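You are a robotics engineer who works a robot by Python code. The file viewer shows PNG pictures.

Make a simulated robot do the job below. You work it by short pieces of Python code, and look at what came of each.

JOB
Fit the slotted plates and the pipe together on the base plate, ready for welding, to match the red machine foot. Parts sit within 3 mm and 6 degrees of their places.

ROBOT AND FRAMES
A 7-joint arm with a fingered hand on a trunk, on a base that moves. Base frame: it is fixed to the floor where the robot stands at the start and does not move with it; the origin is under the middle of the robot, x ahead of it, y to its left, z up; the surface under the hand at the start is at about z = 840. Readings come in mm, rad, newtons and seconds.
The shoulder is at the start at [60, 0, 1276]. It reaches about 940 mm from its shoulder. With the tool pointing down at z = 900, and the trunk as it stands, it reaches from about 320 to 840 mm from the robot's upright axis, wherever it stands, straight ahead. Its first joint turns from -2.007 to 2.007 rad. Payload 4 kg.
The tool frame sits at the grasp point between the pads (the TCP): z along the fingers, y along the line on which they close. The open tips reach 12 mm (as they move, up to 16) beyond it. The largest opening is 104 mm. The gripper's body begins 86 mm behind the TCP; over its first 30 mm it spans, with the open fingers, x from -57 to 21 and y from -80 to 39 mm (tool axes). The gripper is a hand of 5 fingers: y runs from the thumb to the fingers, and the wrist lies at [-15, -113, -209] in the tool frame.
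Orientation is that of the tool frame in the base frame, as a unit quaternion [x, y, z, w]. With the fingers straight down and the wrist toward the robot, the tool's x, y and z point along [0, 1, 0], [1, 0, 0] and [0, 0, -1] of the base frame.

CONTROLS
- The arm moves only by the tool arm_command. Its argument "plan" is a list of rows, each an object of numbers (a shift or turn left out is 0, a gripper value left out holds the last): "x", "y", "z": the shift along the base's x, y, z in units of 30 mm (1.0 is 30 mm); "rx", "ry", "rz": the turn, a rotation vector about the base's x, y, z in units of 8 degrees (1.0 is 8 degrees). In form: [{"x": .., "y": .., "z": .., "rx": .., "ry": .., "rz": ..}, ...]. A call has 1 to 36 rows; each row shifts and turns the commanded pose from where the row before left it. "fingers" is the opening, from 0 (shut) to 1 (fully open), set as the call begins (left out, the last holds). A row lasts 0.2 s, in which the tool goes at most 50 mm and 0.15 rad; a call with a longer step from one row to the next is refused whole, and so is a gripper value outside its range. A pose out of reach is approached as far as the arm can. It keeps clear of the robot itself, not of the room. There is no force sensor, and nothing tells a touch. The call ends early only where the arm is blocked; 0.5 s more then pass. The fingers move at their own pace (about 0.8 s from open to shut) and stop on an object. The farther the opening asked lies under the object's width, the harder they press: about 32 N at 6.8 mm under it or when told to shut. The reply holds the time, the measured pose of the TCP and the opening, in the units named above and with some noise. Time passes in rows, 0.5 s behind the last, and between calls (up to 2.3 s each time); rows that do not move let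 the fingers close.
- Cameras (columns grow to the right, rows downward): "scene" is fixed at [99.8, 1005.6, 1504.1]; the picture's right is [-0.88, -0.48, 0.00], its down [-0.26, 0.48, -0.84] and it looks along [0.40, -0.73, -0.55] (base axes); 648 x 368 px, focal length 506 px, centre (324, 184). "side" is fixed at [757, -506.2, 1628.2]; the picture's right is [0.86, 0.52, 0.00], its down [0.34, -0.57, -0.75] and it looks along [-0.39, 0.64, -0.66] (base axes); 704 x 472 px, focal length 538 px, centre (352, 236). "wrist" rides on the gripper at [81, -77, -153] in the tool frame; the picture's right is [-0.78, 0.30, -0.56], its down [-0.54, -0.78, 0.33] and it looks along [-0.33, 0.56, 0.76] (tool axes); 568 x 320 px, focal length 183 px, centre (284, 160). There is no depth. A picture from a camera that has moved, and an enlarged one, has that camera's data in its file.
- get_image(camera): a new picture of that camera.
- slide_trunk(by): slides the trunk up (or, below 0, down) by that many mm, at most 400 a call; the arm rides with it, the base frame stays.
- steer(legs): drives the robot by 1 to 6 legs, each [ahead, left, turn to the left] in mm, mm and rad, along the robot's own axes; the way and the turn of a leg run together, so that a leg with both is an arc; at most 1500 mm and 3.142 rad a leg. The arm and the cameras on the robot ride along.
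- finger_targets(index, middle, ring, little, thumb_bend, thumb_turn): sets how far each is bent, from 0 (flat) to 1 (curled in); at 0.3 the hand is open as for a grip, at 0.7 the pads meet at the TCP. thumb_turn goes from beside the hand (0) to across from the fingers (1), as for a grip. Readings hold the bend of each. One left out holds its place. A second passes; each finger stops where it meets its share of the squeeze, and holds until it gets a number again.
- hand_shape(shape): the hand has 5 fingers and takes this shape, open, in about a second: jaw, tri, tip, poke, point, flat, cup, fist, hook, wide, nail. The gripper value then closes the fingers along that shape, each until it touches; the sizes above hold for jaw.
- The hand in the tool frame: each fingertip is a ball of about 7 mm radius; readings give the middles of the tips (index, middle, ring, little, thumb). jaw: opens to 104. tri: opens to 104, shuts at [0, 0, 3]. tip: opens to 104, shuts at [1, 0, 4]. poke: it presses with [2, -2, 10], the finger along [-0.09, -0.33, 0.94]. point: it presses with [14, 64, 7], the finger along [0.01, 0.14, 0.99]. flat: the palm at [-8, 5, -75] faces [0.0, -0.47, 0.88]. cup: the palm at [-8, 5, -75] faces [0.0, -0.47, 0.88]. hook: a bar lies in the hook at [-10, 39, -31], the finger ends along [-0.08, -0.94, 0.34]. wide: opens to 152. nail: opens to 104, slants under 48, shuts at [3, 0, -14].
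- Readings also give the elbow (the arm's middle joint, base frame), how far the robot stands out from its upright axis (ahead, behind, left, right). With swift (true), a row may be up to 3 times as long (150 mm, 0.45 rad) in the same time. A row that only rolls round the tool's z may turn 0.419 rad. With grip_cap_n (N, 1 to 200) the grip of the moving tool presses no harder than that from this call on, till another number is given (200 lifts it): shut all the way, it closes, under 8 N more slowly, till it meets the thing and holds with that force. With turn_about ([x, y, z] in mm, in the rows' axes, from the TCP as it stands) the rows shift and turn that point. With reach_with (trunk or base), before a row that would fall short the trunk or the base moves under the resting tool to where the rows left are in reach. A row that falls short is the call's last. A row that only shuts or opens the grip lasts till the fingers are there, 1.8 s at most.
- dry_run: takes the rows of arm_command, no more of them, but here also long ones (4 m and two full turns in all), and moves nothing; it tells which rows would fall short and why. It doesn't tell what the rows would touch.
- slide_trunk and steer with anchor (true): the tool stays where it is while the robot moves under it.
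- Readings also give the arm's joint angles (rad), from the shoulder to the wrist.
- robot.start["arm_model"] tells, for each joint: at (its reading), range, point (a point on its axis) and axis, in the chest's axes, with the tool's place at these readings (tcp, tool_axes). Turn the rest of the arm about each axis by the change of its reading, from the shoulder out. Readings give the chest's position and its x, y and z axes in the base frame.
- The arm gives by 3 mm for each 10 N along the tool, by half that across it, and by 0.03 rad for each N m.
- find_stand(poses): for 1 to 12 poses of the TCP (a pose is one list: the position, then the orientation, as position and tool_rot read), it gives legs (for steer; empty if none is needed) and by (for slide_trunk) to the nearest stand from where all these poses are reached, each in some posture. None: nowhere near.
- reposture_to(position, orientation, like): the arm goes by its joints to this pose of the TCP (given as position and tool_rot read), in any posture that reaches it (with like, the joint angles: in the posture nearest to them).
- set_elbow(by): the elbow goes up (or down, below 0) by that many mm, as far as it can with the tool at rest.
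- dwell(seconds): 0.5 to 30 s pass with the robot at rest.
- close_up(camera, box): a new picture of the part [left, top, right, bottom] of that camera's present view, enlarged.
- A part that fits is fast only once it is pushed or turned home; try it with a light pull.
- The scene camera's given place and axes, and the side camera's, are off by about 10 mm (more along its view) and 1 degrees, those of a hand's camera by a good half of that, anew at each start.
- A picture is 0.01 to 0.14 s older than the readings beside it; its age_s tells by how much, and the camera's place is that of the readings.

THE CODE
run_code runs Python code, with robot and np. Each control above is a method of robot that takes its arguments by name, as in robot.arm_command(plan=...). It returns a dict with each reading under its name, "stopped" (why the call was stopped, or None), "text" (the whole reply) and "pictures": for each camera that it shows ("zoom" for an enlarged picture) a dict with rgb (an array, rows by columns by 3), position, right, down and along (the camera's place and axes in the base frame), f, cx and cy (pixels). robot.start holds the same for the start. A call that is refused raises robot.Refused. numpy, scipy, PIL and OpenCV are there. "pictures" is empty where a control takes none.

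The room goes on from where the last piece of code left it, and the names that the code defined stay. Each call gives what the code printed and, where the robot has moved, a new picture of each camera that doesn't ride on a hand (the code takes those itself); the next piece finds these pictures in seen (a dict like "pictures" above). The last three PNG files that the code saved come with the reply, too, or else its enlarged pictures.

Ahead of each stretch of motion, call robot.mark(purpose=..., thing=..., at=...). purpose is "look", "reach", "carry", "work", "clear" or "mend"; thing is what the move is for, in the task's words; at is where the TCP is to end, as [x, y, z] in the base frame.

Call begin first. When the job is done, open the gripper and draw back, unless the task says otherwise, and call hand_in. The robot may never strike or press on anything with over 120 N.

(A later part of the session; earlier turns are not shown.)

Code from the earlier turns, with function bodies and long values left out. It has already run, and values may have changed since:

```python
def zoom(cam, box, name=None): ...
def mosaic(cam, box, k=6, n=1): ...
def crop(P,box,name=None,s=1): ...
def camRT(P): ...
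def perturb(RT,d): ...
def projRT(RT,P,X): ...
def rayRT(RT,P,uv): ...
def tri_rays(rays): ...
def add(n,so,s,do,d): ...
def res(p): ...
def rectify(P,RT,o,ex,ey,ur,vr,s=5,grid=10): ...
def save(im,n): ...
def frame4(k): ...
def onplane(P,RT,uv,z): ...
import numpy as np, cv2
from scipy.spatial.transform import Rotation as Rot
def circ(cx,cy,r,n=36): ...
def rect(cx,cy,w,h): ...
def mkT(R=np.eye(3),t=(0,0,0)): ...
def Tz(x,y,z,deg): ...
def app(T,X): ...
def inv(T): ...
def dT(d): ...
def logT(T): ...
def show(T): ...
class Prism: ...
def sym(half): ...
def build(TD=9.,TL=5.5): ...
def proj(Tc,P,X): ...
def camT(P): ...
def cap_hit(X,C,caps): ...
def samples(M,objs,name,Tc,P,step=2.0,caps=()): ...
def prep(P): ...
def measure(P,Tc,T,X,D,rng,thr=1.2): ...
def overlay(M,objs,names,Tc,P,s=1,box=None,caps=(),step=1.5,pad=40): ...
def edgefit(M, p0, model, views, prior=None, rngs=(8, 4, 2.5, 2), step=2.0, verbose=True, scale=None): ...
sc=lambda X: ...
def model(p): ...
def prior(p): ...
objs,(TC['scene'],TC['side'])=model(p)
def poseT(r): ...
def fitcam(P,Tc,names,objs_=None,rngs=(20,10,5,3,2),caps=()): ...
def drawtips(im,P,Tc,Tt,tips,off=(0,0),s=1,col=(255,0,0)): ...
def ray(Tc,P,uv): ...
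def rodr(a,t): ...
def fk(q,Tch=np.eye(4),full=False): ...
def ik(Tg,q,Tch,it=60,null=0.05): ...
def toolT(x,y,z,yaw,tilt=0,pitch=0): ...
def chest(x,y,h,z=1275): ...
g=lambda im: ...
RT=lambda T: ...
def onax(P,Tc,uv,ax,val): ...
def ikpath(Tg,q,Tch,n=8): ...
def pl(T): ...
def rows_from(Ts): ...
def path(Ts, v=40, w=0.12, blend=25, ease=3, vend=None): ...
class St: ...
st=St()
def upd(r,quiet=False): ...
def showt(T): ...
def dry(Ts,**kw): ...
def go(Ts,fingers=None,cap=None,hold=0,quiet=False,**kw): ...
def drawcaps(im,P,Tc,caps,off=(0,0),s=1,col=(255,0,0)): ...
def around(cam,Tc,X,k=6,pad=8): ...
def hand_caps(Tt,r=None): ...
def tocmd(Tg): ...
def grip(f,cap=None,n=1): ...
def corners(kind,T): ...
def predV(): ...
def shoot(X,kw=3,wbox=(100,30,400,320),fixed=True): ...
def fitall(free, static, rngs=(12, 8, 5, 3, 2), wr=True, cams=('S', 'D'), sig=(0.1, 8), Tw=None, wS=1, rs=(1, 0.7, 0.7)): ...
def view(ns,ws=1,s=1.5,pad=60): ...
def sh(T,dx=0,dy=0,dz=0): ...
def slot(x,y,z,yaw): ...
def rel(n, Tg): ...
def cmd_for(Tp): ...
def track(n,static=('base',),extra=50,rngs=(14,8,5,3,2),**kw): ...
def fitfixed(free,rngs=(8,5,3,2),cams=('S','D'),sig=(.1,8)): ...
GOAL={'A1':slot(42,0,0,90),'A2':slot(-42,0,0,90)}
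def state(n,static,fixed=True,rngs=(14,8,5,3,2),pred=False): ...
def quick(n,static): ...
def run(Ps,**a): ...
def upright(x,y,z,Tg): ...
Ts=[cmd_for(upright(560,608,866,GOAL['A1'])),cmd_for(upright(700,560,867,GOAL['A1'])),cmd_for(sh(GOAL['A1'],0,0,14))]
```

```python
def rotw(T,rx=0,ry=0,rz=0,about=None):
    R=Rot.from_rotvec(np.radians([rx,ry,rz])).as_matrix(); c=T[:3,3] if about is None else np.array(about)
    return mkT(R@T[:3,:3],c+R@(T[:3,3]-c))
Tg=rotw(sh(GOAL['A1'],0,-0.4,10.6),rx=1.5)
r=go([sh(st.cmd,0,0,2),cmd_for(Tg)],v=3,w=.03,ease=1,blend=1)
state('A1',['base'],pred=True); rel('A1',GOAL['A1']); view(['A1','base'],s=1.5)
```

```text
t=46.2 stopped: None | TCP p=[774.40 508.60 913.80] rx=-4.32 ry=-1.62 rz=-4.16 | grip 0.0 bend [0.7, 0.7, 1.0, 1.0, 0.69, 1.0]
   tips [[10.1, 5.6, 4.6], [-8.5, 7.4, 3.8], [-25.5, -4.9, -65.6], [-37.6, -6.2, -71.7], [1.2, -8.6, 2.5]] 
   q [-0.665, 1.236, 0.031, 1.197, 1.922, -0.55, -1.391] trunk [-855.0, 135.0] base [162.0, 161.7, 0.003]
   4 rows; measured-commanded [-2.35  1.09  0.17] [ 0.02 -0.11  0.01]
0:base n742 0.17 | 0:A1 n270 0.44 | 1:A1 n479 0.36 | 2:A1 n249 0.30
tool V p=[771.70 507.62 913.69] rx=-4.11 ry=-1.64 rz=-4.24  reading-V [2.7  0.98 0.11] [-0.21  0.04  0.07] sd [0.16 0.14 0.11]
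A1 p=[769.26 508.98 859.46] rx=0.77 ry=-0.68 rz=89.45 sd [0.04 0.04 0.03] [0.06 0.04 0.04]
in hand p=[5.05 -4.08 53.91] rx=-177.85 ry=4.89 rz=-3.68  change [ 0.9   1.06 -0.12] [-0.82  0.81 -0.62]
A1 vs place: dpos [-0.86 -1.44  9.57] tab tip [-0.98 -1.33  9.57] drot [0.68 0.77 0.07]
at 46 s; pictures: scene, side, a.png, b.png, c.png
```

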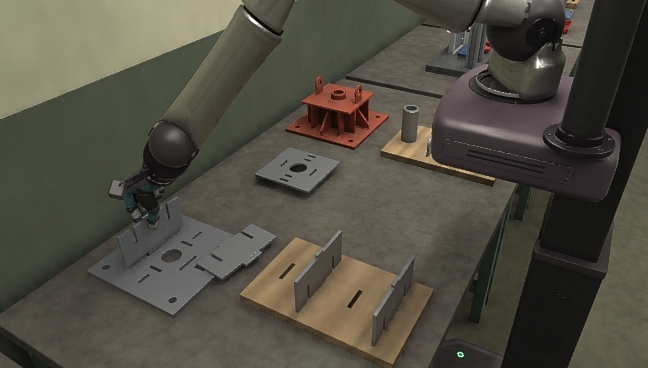

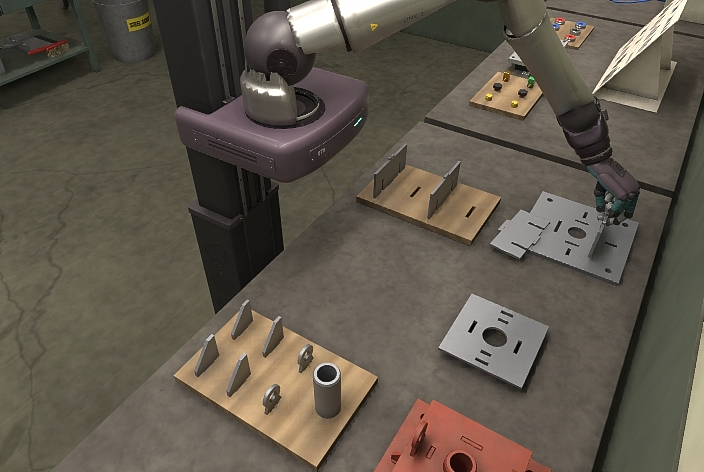

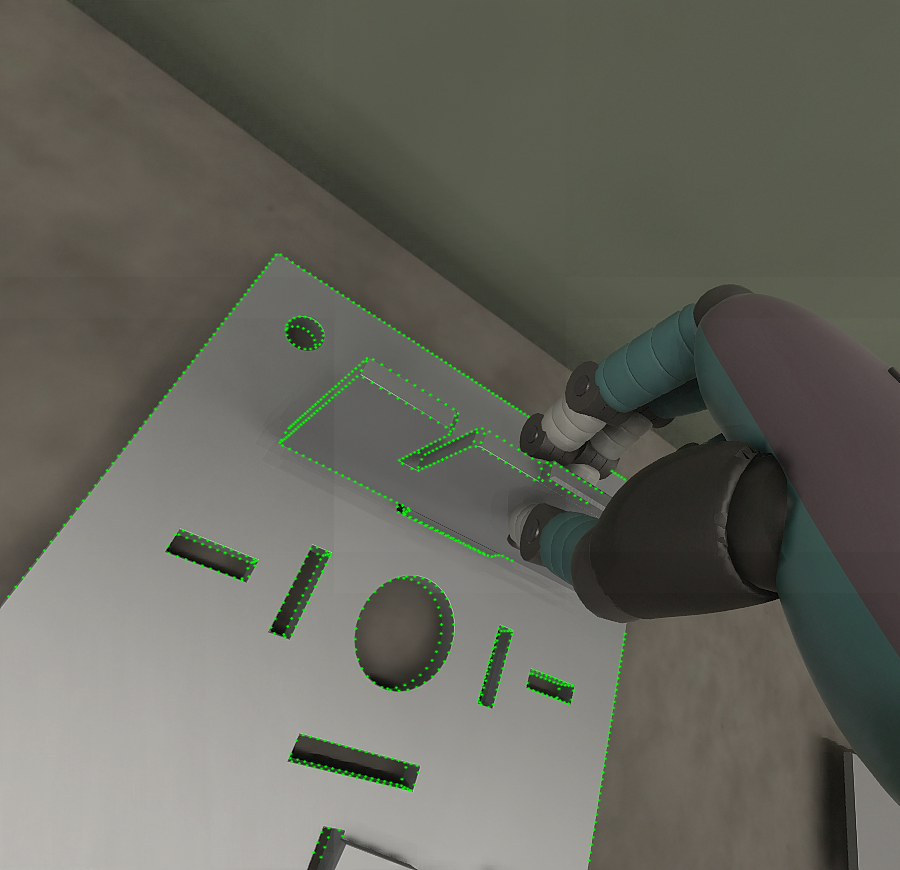

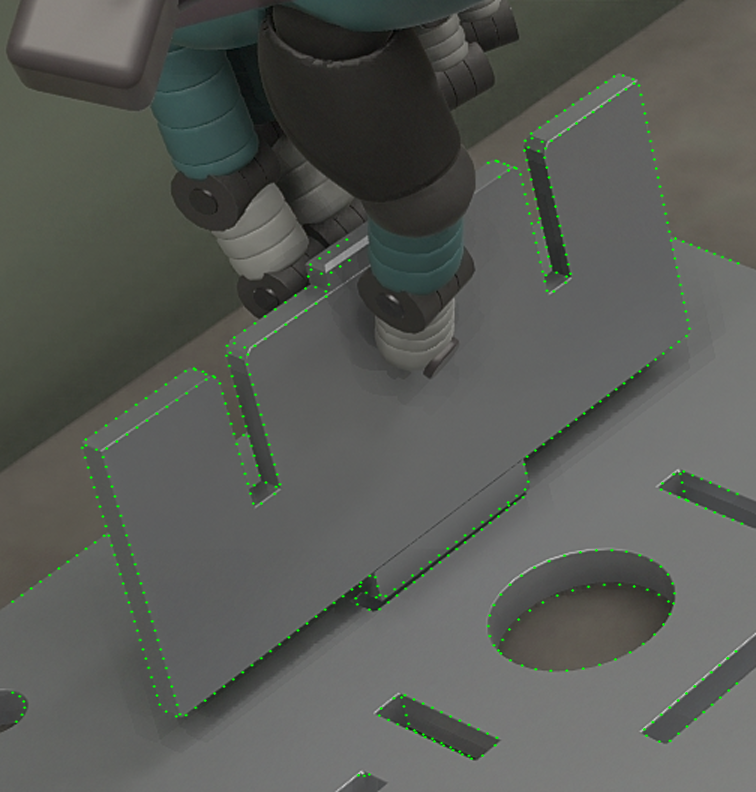

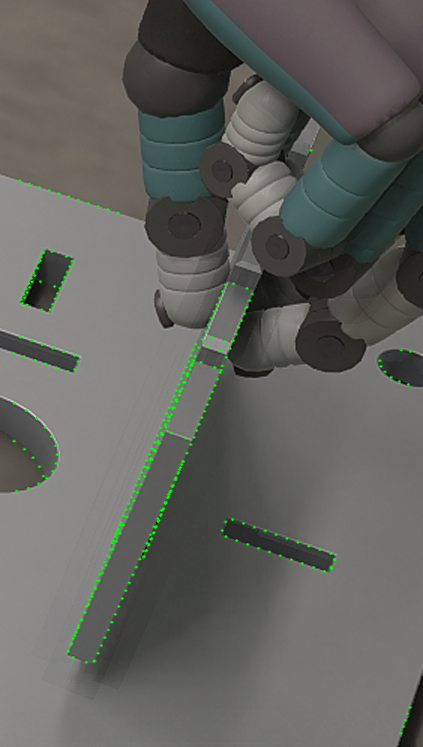

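```python
c=st.cmd.copy()
r=run([c,sh(c,.7,1.3,0),sh(c,.7,1.3,-1),sh(c,.6,1.3,-3),sh(c,.6,1.3,-5.5)])
state('A1',['base'],pred=True); rel('A1',GOAL['A1']); view(['A1','base'],s=1.5)
```

```text
t=47.4 stopped: None | TCP p=[774.80 510.10 911.70] rx=-4.24 ry=-1.69 rz=-4.07 | grip 0.0 bend [0.7, 0.7, 1.0, 1.0, 0.69, 1.0]
   tips [[9.3, 5.3, 3.8], [-8.5, 7.4, 3.8], [-25.5, -4.9, -65.6], [-37.6, -6.2, -71.7], [1.2, -8.6, 2.5]] 
   q [-0.665, 1.248, 0.037, 1.182, 1.92, -0.553, -1.393] trunk [-855.0, 135.0] base [162.0, 161.7, 0.003]
   4 rows; measured-commanded [-2.55  1.29  3.57]
0:base n741 0.21 | 0:A1 n310 0.35 | 1:A1 n476 0.34 | 2:A1 n255 0.49
tool V p=[772.61 509.80 911.46] rx=-4.04 ry=-1.69 rz=-4.18  reading-V [2.19 0.3  0.24] [-0.2   0.01  0.1 ] sd [0.17 0.14 0.11]
A1 p=[770.15 507.67 858.05] rx=0.76 ry=3.13 rz=87.67 sd [0.04 0.04 0.04] [0.06 0.04 0.05]
in hand p=[1.45 -3.87 53.36] rx=-177.68 ry=0.96 rz=-1.94  change [ 0.08  3.86 -1.89] [-3.55  0.05  0.85]
A1 vs place: dpos [ 0.04 -2.74  8.15] tab tip [-0.1  -3.23  8.16] drot [-3.12  0.81 -1.73]
at 47 s; pictures: scene, side, a.png, b.png, c.png
```

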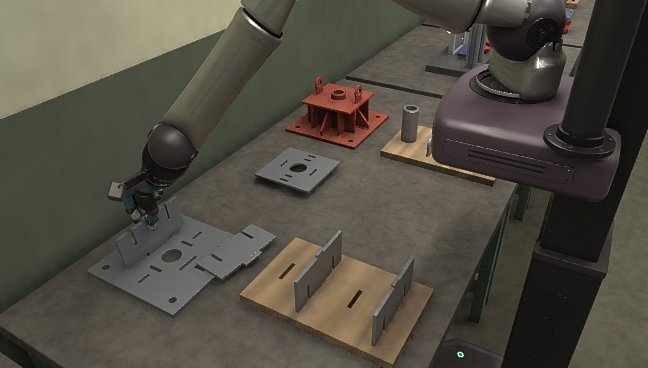

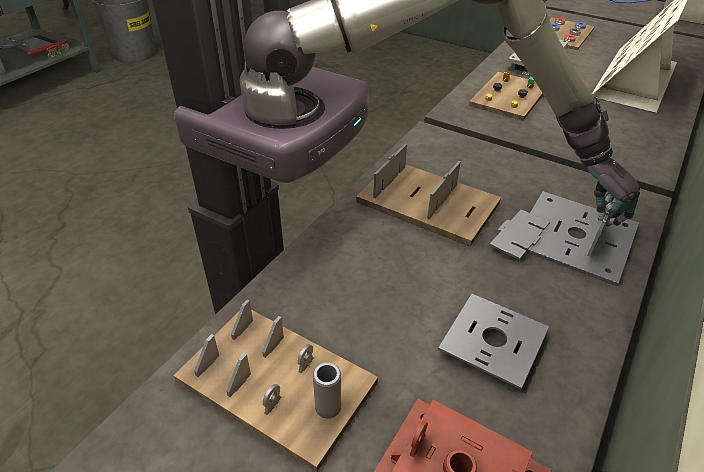

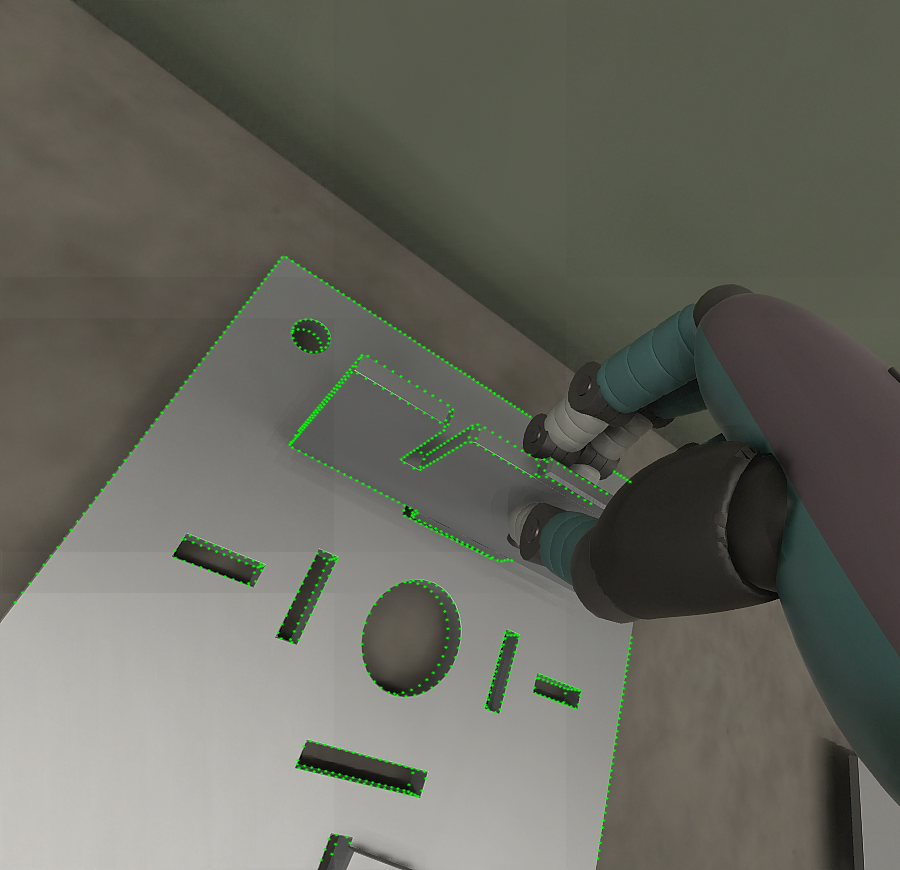

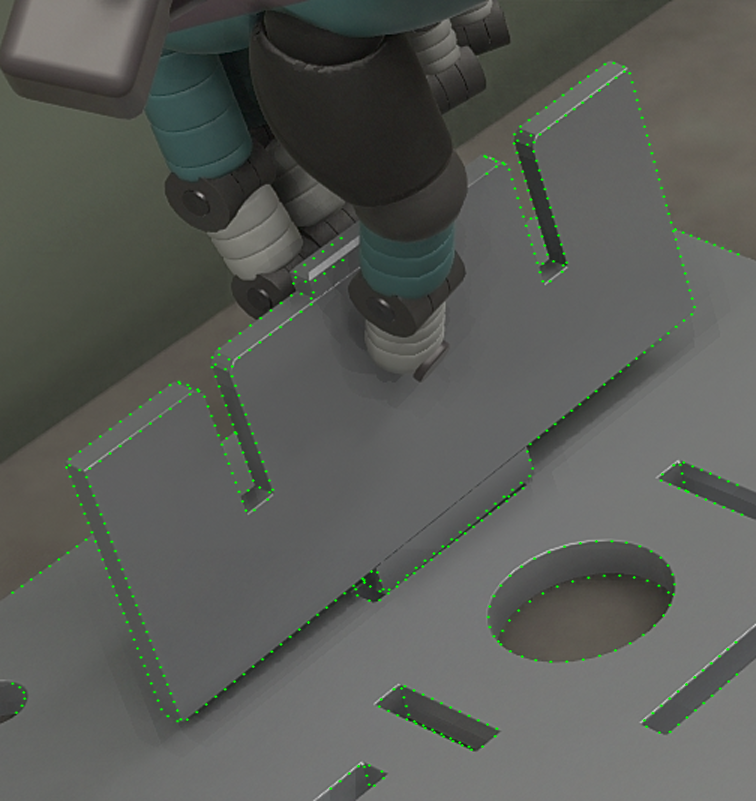

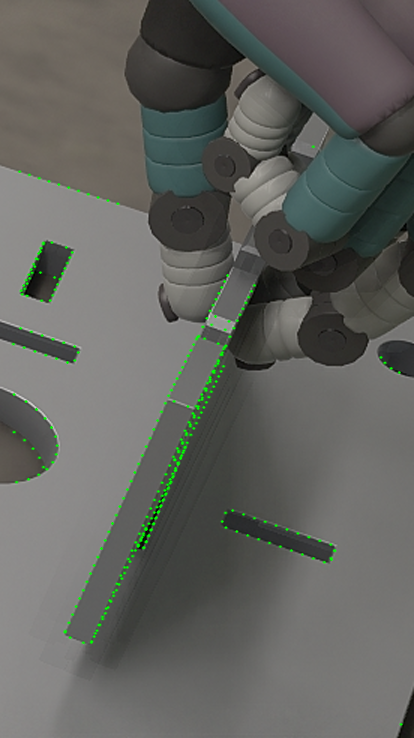

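```python
M=build(TD=9.4)
TD=9.4
def rel(n,Tg,half=None):
    B=objs['base'][1][:3,:3]; T=objs[n][1]; k_=objs[n][0]; h={'A':22,'B':14,'G':12,'L':11}.get(k_,0); td=5.5 if k_=='L' else TD
    loc=lambda p:app(inv(Tg),app(T,p))-np.array([p[0],p[1],0])
    print(n,'vs place: dpos',B.T@(T[:3,3]-Tg[:3,3]),'drot',np.degrees(B.T@Rot.from_matrix(T[:3,:3]@Tg[:3,:3].T).as_rotvec()),'| tab corners (along, across, height)',loc([-h,0,-td]),loc([h,0,-td]))
rel('A1',GOAL['A1'])
free_off=np.array([-4.8,0.1,0.3])
def cmd_free(Tp,G):
    Tv=Tp@inv(G); T=tocmd(Tv); T[:3,3]=Tv[:3,3]-free_off; return T
Gp=st.G@dT(np.r_[0,np.radians(-1.),0,0.85,0,-0.55]); print(show(Gp))
Ta=cmd_free(rotw(sh(GOAL['A1'],0,-1.8,9.0),rx=-4,rz=-.5),Gp); Tb=cmd_free(rotw(sh(GOAL['A1'],0,2.0,8.9),rx=-4,rz=-.3),Gp)
print(showt(st.cmd),showt(Ta),showt(Tb),sep='\n')
r=go([Ta,Tb],v=3,w=.03,ease=1,blend=1)
state('A1',['base'],pred=True); rel('A1',GOAL['A1']); view(['A1','base'],s=1.5)
```

```text
A1 vs place: dpos [ 0.04 -2.74  8.15] drot [-3.12  0.81 -1.73] | tab corners (along, across, height) [-3.21  0.76 -0.03] [-3.3  -0.55 -2.44]
p=[2.31 -3.92 53.89] rx=-177.68 ry=1.96 rz=-1.90
p=[777.35 508.81 908.13] rx=-4.35 ry=-1.51 rz=-4.16
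p=[776.60 511.65 912.56] rx=-6.19 ry=-2.39 rz=-2.83
p=[776.60 515.46 912.46] rx=-6.19 ry=-2.38 rz=-2.63
t=48.6 stopped: None | TCP p=[774.20 515.20 913.80] rx=-6.35 ry=-2.20 rz=-3.04 | grip 0.0 bend [0.7, 0.7, 1.0, 1.0, 0.69, 1.0]
   tips [[9.3, 5.3, 3.8], [-8.5, 7.4, 3.8], [-25.5, -4.9, -65.6], [-37.6, -6.2, -71.7], [1.2, -8.6, 2.5]] 
   q [-0.679, 1.257, 0.045, 1.157, 1.922, -0.597, -1.431] trunk [-855.0, 135.0] base [162.0, 161.7, 0.003]
   4 rows; measured-commanded [-2.4  -0.26  1.34] [-0.15  0.19 -0.42]
0:base n735 0.16 | 0:A1 n313 0.30 | 1:A1 n474 0.29 | 2:A1 n271 0.50
tool V p=[772.27 514.83 912.41] rx=-6.39 ry=-2.32 rz=-3.09  reading-V [1.93 0.37 1.39] [0.04 0.12 0.05] sd [0.16 0.14 0.1 ]
A1 p=[770.30 511.39 858.36] rx=0.12 ry=4.18 rz=88.24 sd [0.04 0.04 0.03] [0.05 0.04 0.05]
in hand p=[2.48 -3.98 53.99] rx=-177.72 ry=2.26 rz=-1.50  change [-0.05 -1.32 -0.39] [ 1.02  0.05 -0.65]
A1 vs place: dpos [0.15 0.98 8.47] drot [-4.18  0.16 -1.14] | tab corners (along, across, height) [0.36 0.32 0.7 ] [ 0.24 -0.55 -2.51]
at 49 s; pictures: scene, side, a.png, b.png, c.png
```

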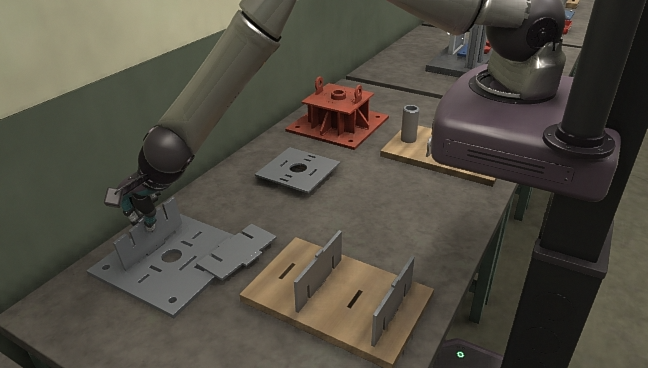

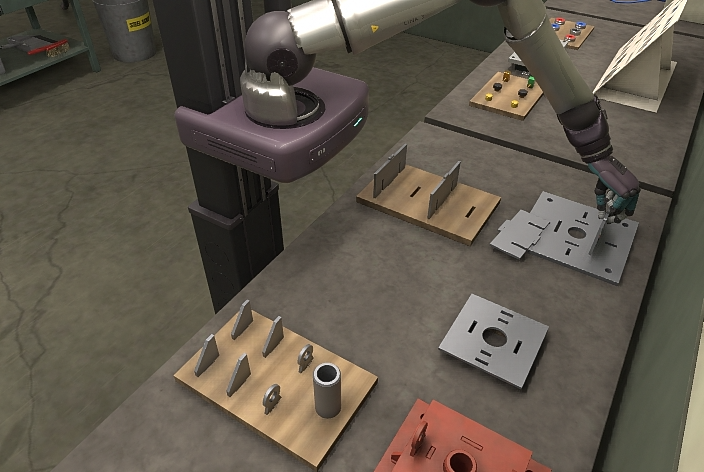

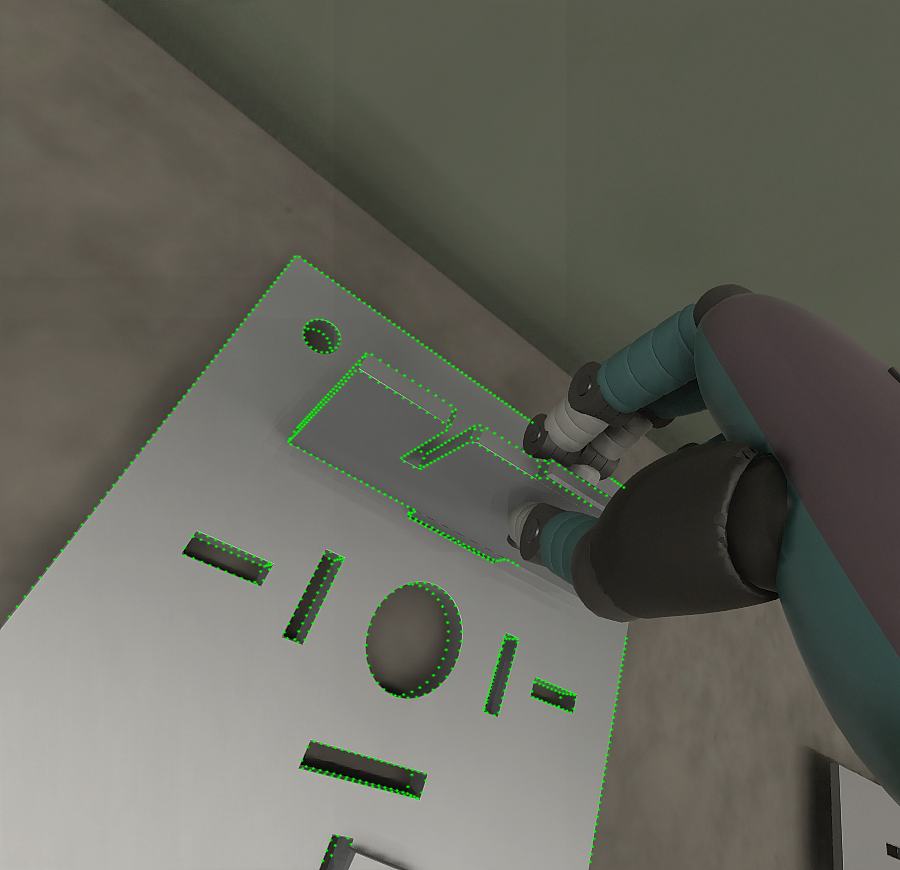

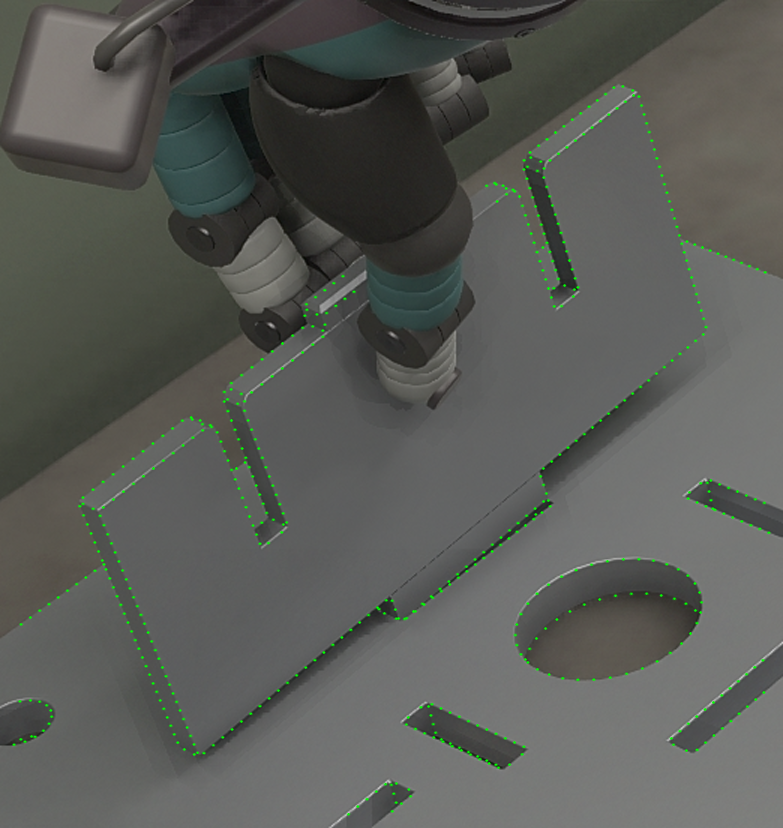

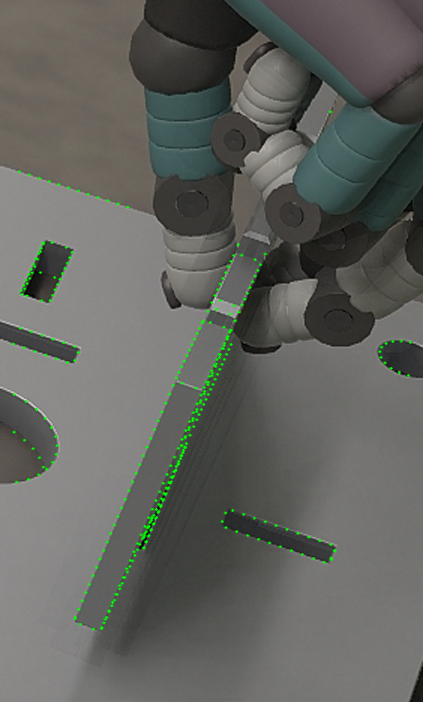

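```python
T1=sh(objs['A1'][1],0,0,-2.5)
r=go([cmd_for(T1),cmd_for(rotw(sh(GOAL['A1'],0,.3,3),rx=-1)),cmd_for(sh(GOAL['A1'],0,0,-1.2))],v=3,w=.03,ease=1,blend=1)
state('A1',['base'],pred=True); rel('A1',GOAL['A1']); view(['A1','base'],s=1.5)
```

```text
t=50.2 stopped: None | TCP p=[774.50 510.20 905.50] rx=-2.15 ry=-2.39 rz=-1.82 | grip 0.0 bend [0.69, 0.7, 1.0, 1.0, 0.69, 1.0]
   tips [[8.5, 6.1, 5.1], [-8.5, 7.4, 3.8], [-25.5, -4.9, -65.6], [-37.6, -6.2, -71.7], [-0.4, -9.4, 3.5]] 
   q [-0.689, 1.248, -0.028, 1.22, 1.864, -0.45, -1.304] trunk [-855.0, 135.0] base [162.0, 161.7, 0.003]
   6 rows; measured-commanded [-1.72 -0.37  2.59] [-0.15  0.05 -0.16]
0:base n734 0.19 | 0:A1 n287 0.20 | 1:A1 n441 0.23 | 2:A1 n254 0.27
tool V p=[772.27 510.62 904.31] rx=-2.01 ry=-2.39 rz=-1.84  reading-V [ 2.23 -0.42  1.19] [-0.14  0.01  0.02] sd [0.17 0.14 0.1 ]
A1 p=[770.43 510.57 850.14] rx=0.38 ry=0.02 rz=89.55 sd [0.04 0.04 0.03] [0.06 0.04 0.05]
in hand p=[1.78 -4.09 54.02] rx=-177.28 ry=2.05 rz=-1.40  change [ 0.43  0.21 -0.12] [-0.7   0.13 -0.01]
A1 vs place: dpos [0.29 0.16 0.24] drot [-0.02  0.38  0.17] | tab corners (along, across, height) [ 0.16 -0.29 -9.15] [ 0.16 -0.16 -9.17]
at 50 s; pictures: scene, side, a.png, b.png, c.png
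```

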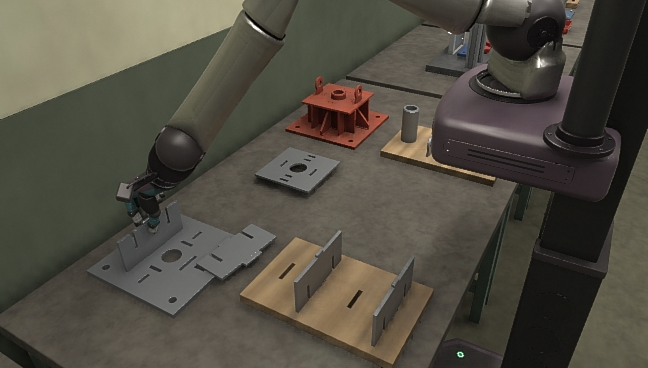

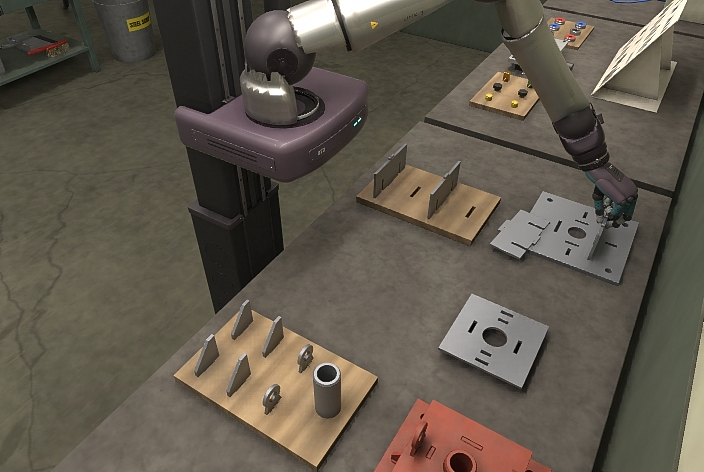

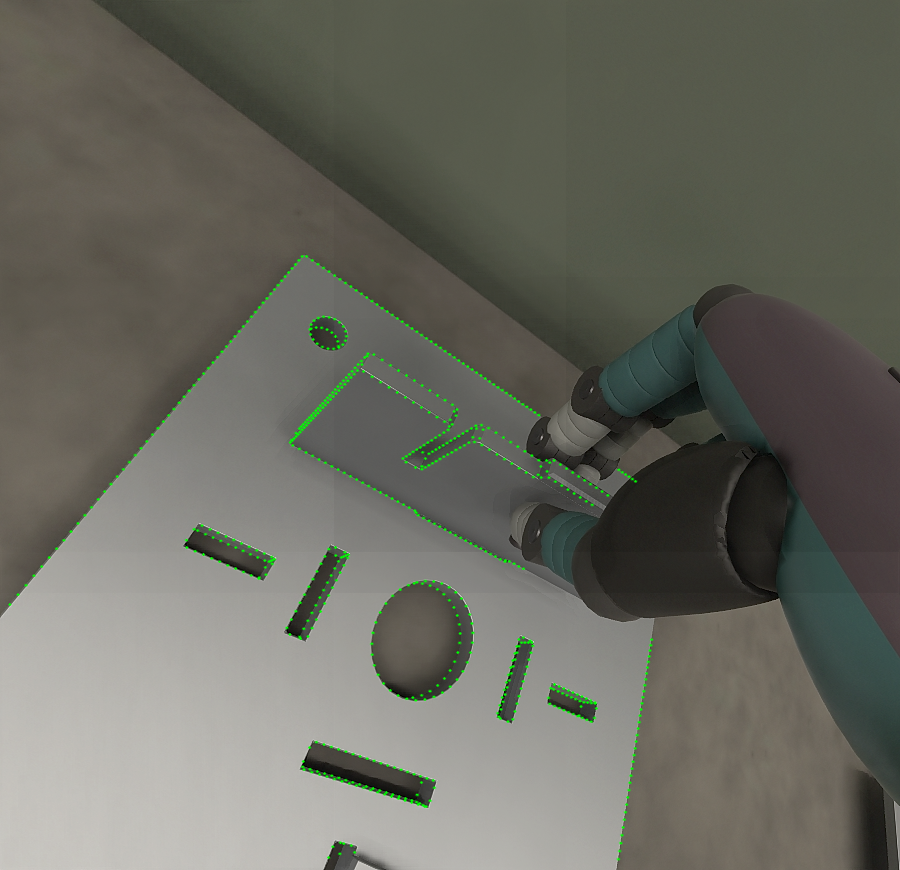

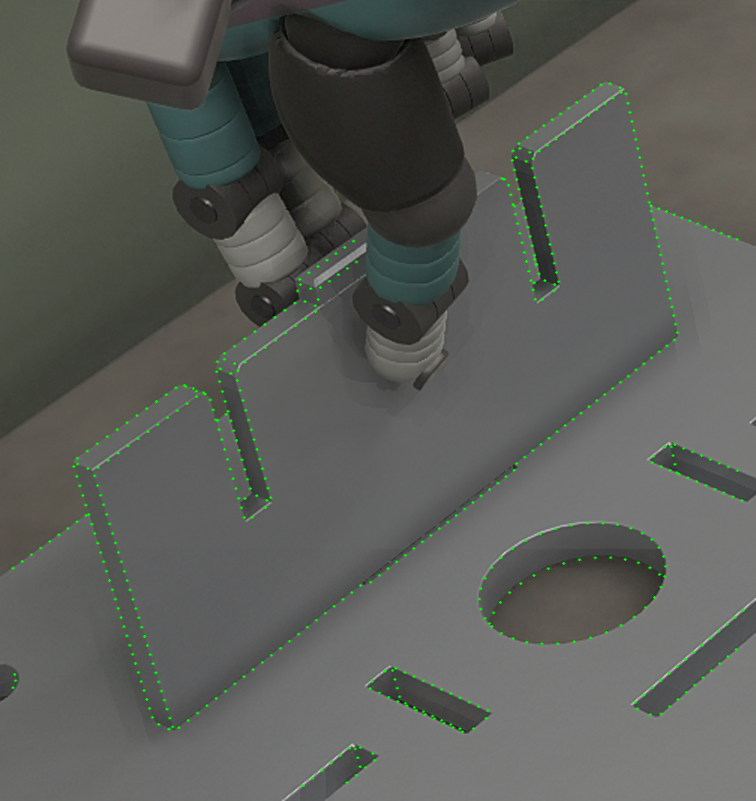

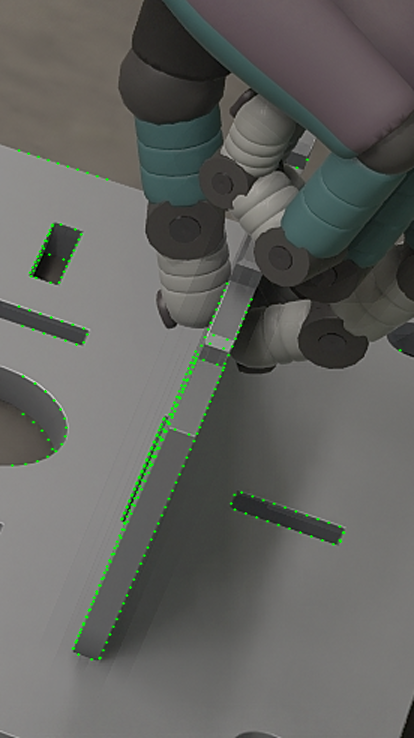

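```python
robot.mark(purpose='clear',thing='slotted plate (slots up)',at=[775,511,950])
A2=objs['A2'][1].copy()
def tool_at(pt_tool,X,yaw,pitch=0,tilt=0):
    T=toolT(0,0,0,yaw,tilt,pitch); T[:3,3]=np.array(X)-T[:3,:3]@np.array(pt_tool); return T
th=np.array([-.5,-54,2.])
Xp=app(A2,[-12,0,-22.4]); Xp[2]=854
Tpush0=tool_at(th,Xp,-7.7,-8); print(showt(Tpush0))
st.V=st.V.copy(); st.V[:3,3]=st.cmd[:3,3]+[-4.3,0,0.8]
c=st.cmd.copy()
up=tocmd(toolT(772,510,952,-1.5))
r=run([c,c,c]+path([c,up],v=18,ease=1.5)[1:],fingers=0.9)
robot.mark(purpose='mend',thing='fallen slotted plate',at=[float(v) for v in Tpush0[:3,3]])
Ts=[tocmd(sh(Tpush0,45,25,88)),tocmd(sh(Tpush0,0,0,50)),tocmd(sh(Tpush0,0,0,20))]
dry(Ts); r=go(Ts,v=35,blend=20)
shoot(np.vstack([corners(*objs['A2']),corners(*objs['A1'])])); fitall(['A1'],['base','A2','R']); rel('A1',GOAL['A1'])
view(['A1','A2','base','R'],s=1)
print('thumb in plate frame',app(inv(A2),app(st.V,st.r['fingertips'][4])),'fingers',app(inv(A2),app(st.V,st.r['fingertips'][:2])))
```

```text
p=[616.42 428.10 863.50] rx=0.00 ry=-8.00 rz=-7.70
t=53.0 stopped: None | TCP p=[773.50 510.80 951.80] rx=-0.08 ry=0.08 rz=-1.46 | grip 94.9 bend [0.35, 0.34, 0.95, 0.96, 0.35, 0.98]
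   tips [[7.9, 49.2, 6.2], [-8.9, 54.4, 4.3], [-24.4, -7.7, -56.2], [-36.3, -8.5, -61.7], [-0.4, -54.9, 3.2]] 
   q [-0.604, 1.134, 0.082, 1.276, 1.927, -0.476, -1.45] trunk [-855.0, 135.0] base [162.0, 161.7, 0.003]
   6 rows; measured-commanded [-2.8  0.8  0.6]
8 rows: every row is in reach
fingertips at the last pose, as now bent (base frame): [[669.0, 430.0, 884.0], [671.0, 412.0, 887.0], [601.0, 405.0, 938.0], [597.0, 395.0, 943.0], [565.0, 436.0, 873.0]]
t=55.5 stopped: None | TCP p=[618.00 427.80 882.60] rx=0.19 ry=-7.63 rz=-7.65 | grip 94.9 bend [0.35, 0.34, 0.95, 0.96, 0.35, 0.98]
   tips [[7.9, 49.2, 6.2], [-8.9, 54.4, 4.3], [-24.4, -7.7, -56.2], [-36.3, -8.5, -61.7], [-0.4, -54.9, 3.2]] 
   q [-0.988, 1.154, -0.195, 1.854, 1.096, -0.557, -0.056] trunk [-855.0, 135.0] base [162.0, 161.7, 0.003]
   9 rows; measured-commanded [-2.72 -0.3  -0.1 ] [ 0.25  0.4  -0.1 ]
0:base n656 0.23 | 0:A2 n385 0.33 | 0:R n128 0.31 | 0:A1 n325 0.21 | 1:A1 n471 0.23 | 2:A1 n513 0.24
tool V p=[615.30 427.50 882.46] rx=0.10 ry=-7.78 rz=-7.64  reading-V [2.7  0.3  0.14] [0.1  0.14 0.  ] sd [0.12 0.12 0.06]
A1 p=[770.44 510.50 850.13] rx=-0.20 ry=0.02 rz=89.53 sd [0.03 0.03 0.02] [0.04 0.03 0.03]
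A1 vs place: dpos [0.3  0.09 0.24] drot [-0.01 -0.2   0.15] | tab corners (along, across, height) [ 0.09 -0.39 -9.16] [ 0.09 -0.28 -9.17]
thumb in plate frame [-12.7   19.08 -24.14] fingers [[ -4.36  29.97  79.42]
 [-21.16  32.51  84.34]]
at 55 s; pictures: scene, side, a.png, b.png, c.png
```

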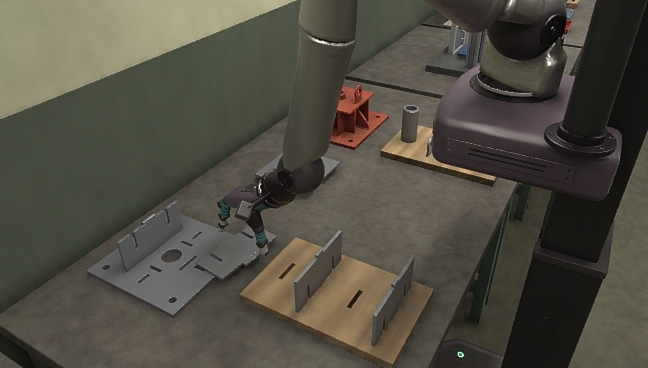

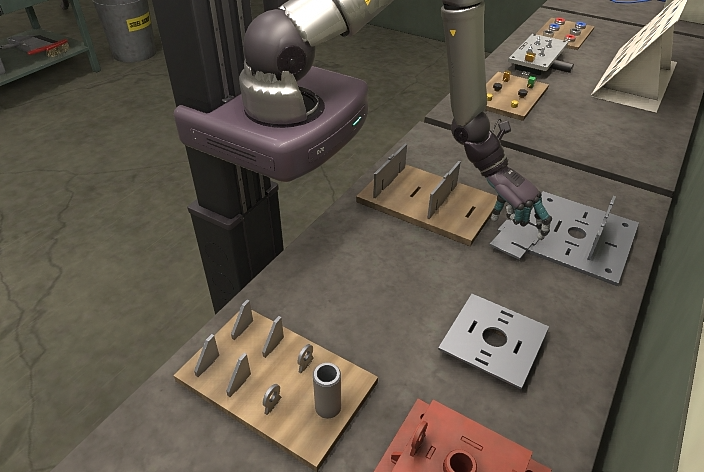

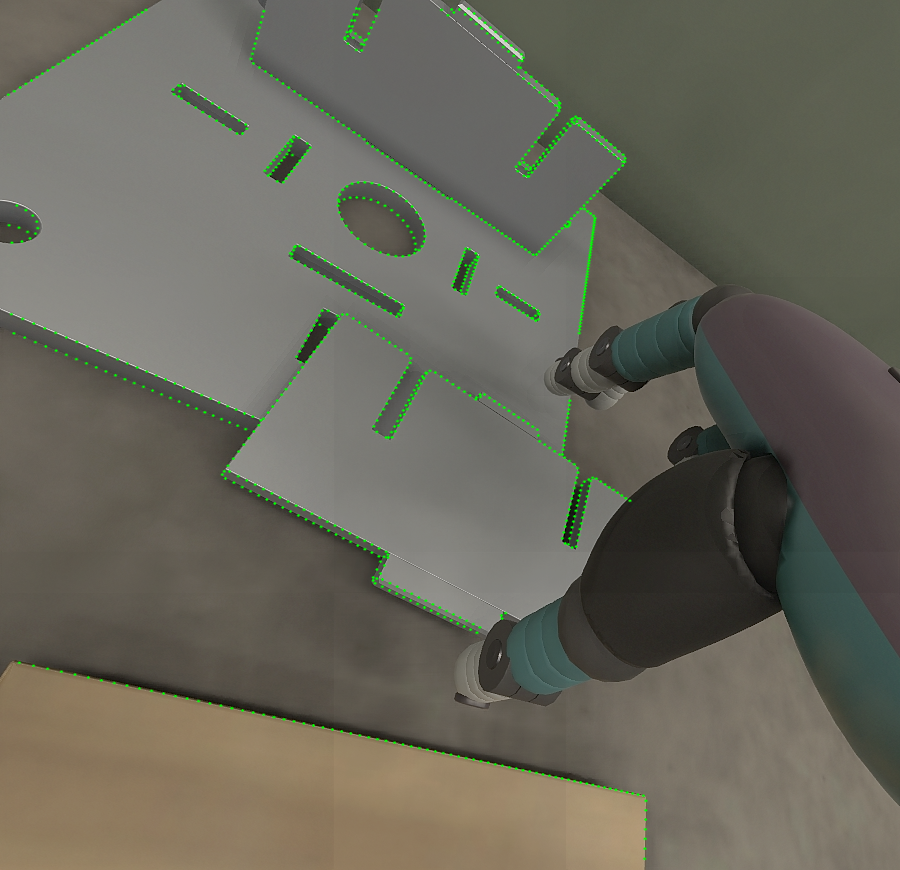

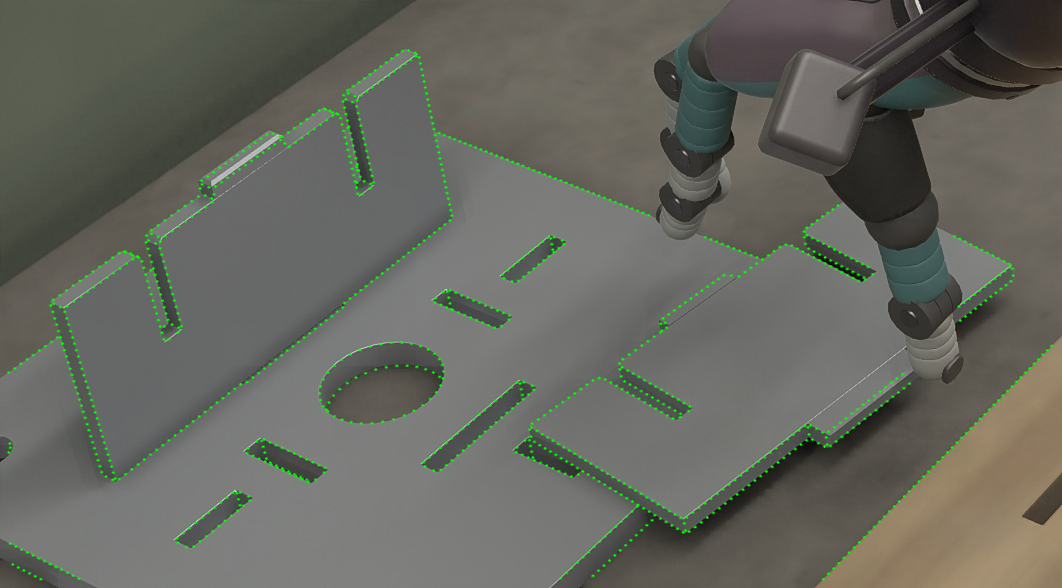

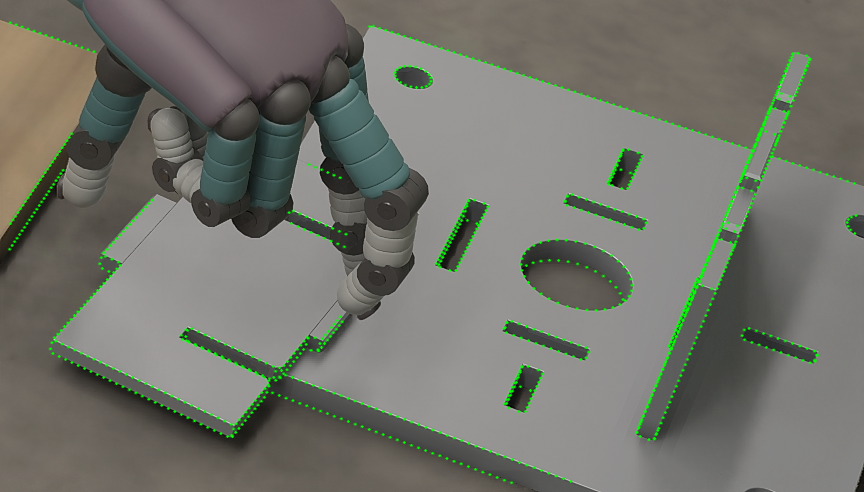

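```python
ez=A2[:3,2]; c=st.cmd.copy()
r=go([sh(c,0,0,-18),sh(c,*(ez*23.7+[0,0,-18]))],v=7,ease=1.5,blend=3)
objs['A2']=('A',sh(A2,*(ez*17)))
objs['A2']=('A',rotw(objs['A2'][1],rz=3))
def see(free,static,rngs=(20,14,8,5,3,2),X=None,**kw):
    shoot(np.vstack([corners(*objs[n]) for n in free]+[predV()[:3,3]+[0,0,40]]) if X is None else X); fitall(free,static,rngs=rngs,**kw)
def plate_frame(n='A2'):
    T=objs[n][1]; print('tips in plate frame (along, normal, up): thumb',app(inv(T),app(st.V,st.r['fingertips'][4])),'index',app(inv(T),app(st.V,st.r['fingertips'][0])),'middle',app(inv(T),app(st.V,st.r['fingertips'][1])))
    print('plate pts in base frame',app(inv(objs['base'][1]),app(T,[[-22,-3,-9.4],[22,-3,-9.4],[-75,-3,0],[75,-3,0],[0,-3,76]])).tolist().__repr__()[:0],np.round(app(inv(objs['base'][1]),app(T,[[-22,-3,-9.4],[22,-3,-9.4],[-75,-3,0],[75,-3,0],[0,-3,76]])),1).tolist())
off=np.array([2.6,.5,.4])
see(['A2'],['base','R','A1']); plate_frame(); view(['A2','base'],s=1.3)
```

```text
t=57.6 stopped: None | TCP p=[641.40 424.80 865.00] rx=0.00 ry=-7.48 rz=-7.48 | grip 96.6 bend [0.35, 0.34, 0.95, 0.96, 0.2, 0.98]
   tips [[7.9, 49.2, 6.2], [-8.9, 54.4, 4.3], [-24.4, -7.7, -56.2], [-36.3, -8.5, -61.7], [-1.8, -56.1, 2.8]] 
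   q [-0.956, 1.216, -0.223, 1.777, 1.058, -0.52, -0.04] trunk [-855.0, 135.0] base [162.0, 161.7, 0.003]
   8 rows; measured-commanded [-2.81 -0.14  0.25] [0.09 0.57 0.05]
0:base n573 0.27 | 0:R n95 0.53 | 0:A1 n278 0.19 | 0:A2 n350 0.32 | 1:A2 n392 0.32 | 2:A2 n300 0.38
tool V p=[638.94 423.64 864.74] rx=0.08 ry=-7.62 rz=-7.57  reading-V [2.46 1.16 0.26] [-0.06  0.16  0.08] sd [0.11 0.12 0.05]
A2 p=[599.69 440.69 852.93] rx=89.97 ry=0.10 rz=88.80 sd [0.06 0.03 0.04] [0.03 0.05 0.03]
tips in plate frame (along, normal, up): thumb [-11.88   1.58 -15.49] index [-13.89  12.12  89.77] middle [-31.14  14.64  92.78]
plate pts in base frame  [[-137.3, -93.5, 0.1], [-136.9, -49.5, -0.0], [-128.5, -146.6, 0.2], [-126.9, 3.4, -0.1], [-51.7, -72.3, 0.1]]
at 58 s; pictures: scene, side, a.png, b.png, c.png
```

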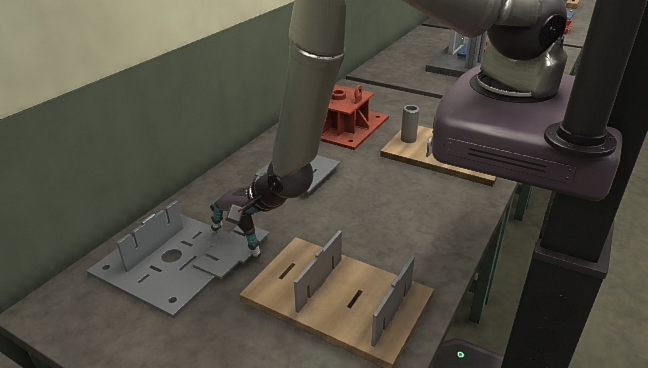

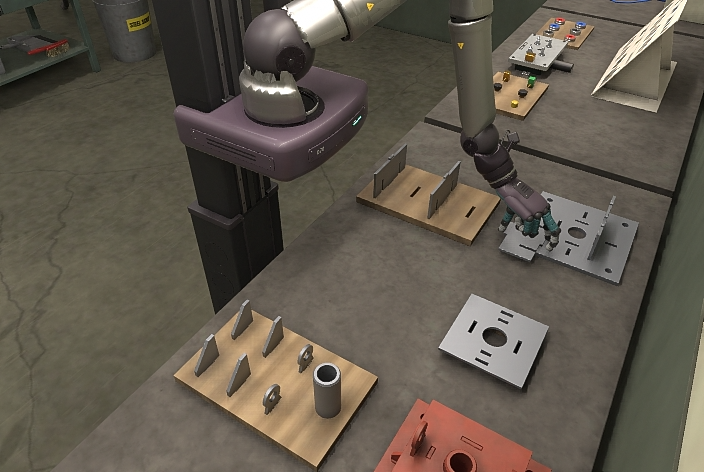

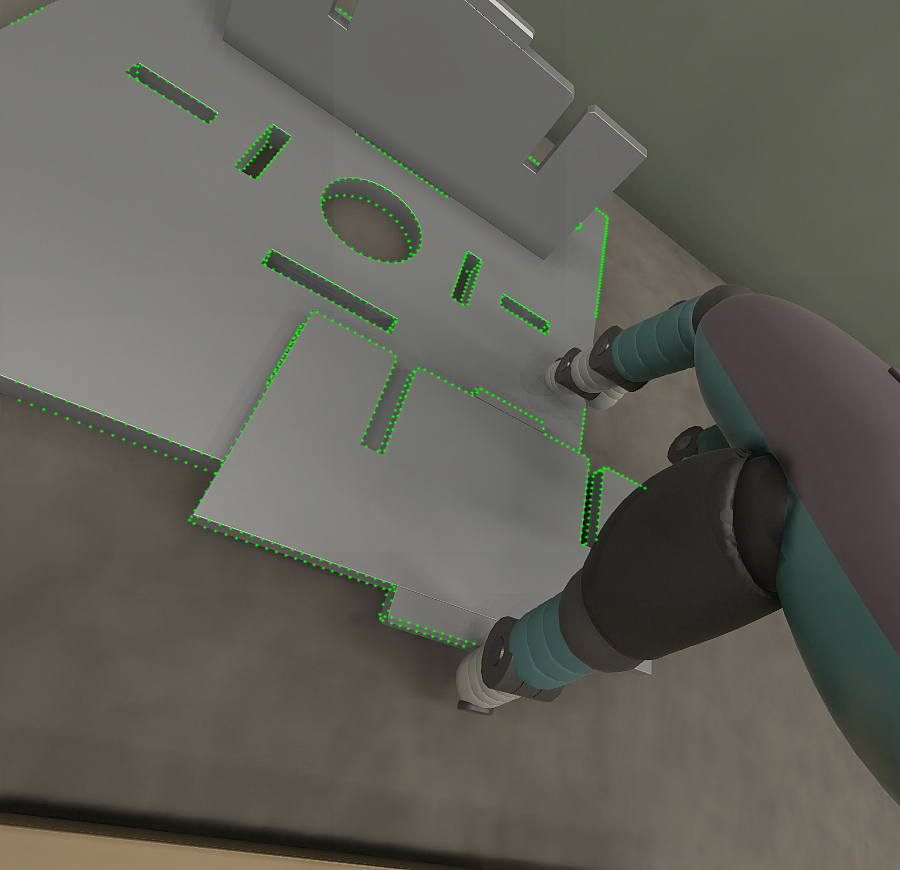

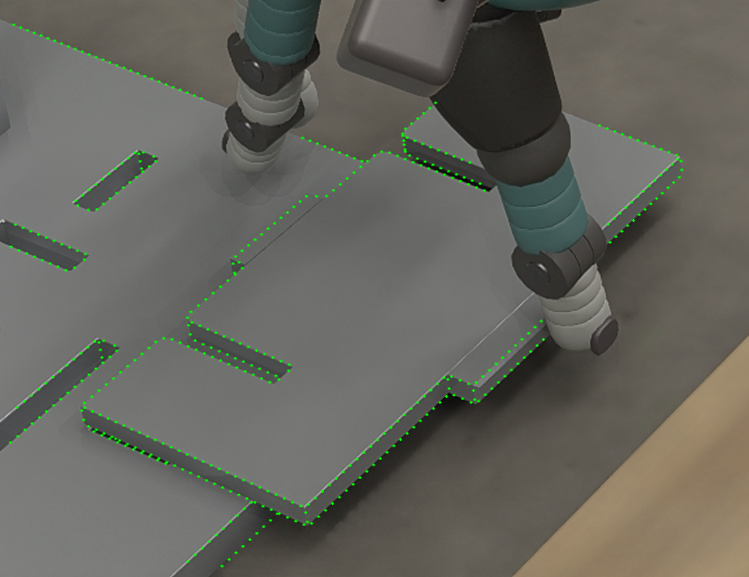

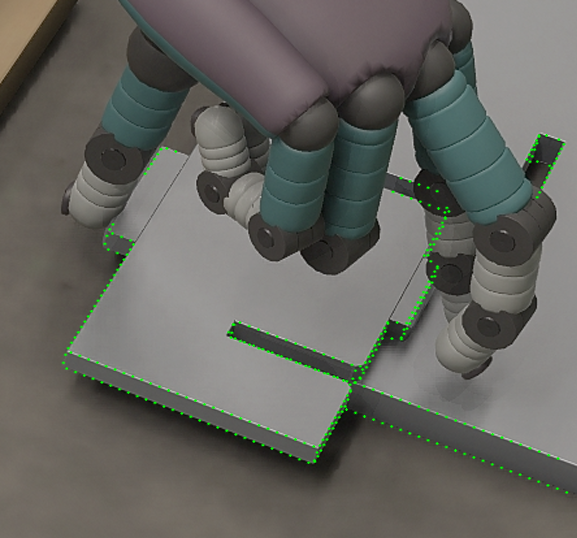

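```python
A2=objs['A2'][1].copy(); th=np.array([-.8,-55.3,3.0])
ez=A2[:3,2].copy(); ez[2]=0; E0=app(A2,[0,-3,17.7]); E0[2]=850; print(E0)
def thumb_at(dx,dz,p=-7): return tocmd(tool_at(th,E0+ez*dx+[0,0,dz],-1.2,p))
c=st.cmd.copy()
Ts=[sh(c,-2,0,2),sh(c,-1,2,15),thumb_at(-19,18),thumb_at(-19,13),thumb_at(-22.5,4.0)]
r=go(Ts,v=7,w=.05,ease=1.5,blend=4)
objs['A2']=('A',rotw(A2,*( -22*A2[:3,0]),about=E0))
print(app(objs['A2'][1],[0,0,76]))
see(['A2'],['base','R','A1']); plate_frame(); view(['A2','base'],s=1.3)
```

```text
[617.38 440.31 850.  ]
t=59.9 stopped: None | TCP p=[653.20 441.50 866.80] rx=0.07 ry=-6.97 rz=-1.22 | grip 95.5 bend [0.35, 0.34, 0.95, 0.96, 0.34, 0.98]
   tips [[7.9, 49.2, 6.2], [-8.9, 54.4, 4.3], [-24.4, -7.7, -56.2], [-36.3, -8.5, -61.7], [-0.4, -54.8, 3.7]] 
   q [-0.916, 1.213, -0.208, 1.744, 0.916, -0.497, -0.04] trunk [-855.0, 135.0] base [162.0, 161.7, 0.003]
   9 rows; measured-commanded [-1.48 -0.24  3.07] [ 0.18  0.45 -0.05]
[670.31 439.25 874.6 ]
0:base n586 0.32 | 0:R n25 0.46 | 0:A1 n393 0.25 | 0:A2 n364 0.49 | 1:A2 n387 0.20 | 2:A2 n294 0.45
tool V p=[651.14 441.51 866.66] rx=0.14 ry=-6.94 rz=-1.38  reading-V [ 2.06 -0.01  0.14] [-0.07 -0.03  0.15] sd [0.11 0.11 0.04]
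A2 p=[602.92 440.83 849.77] rx=77.01 ry=0.16 rz=89.63 sd [0.07 0.02 0.04] [0.04 0.06 0.02]
tips in plate frame (along, normal, up): thumb [ 1.54  7.72 -4.11] index [ 7.99 -5.72 99.19] middle [ -8.9   -4.4  104.25]
plate pts in base frame  [[-132.9, -93.4, -5.1], [-133.0, -49.4, -5.2], [-123.5, -146.4, -2.8], [-124.1, 3.6, -3.3], [-49.7, -71.0, 14.0]]
at 60 s; pictures: scene, side, a.png, b.png, c.png
```

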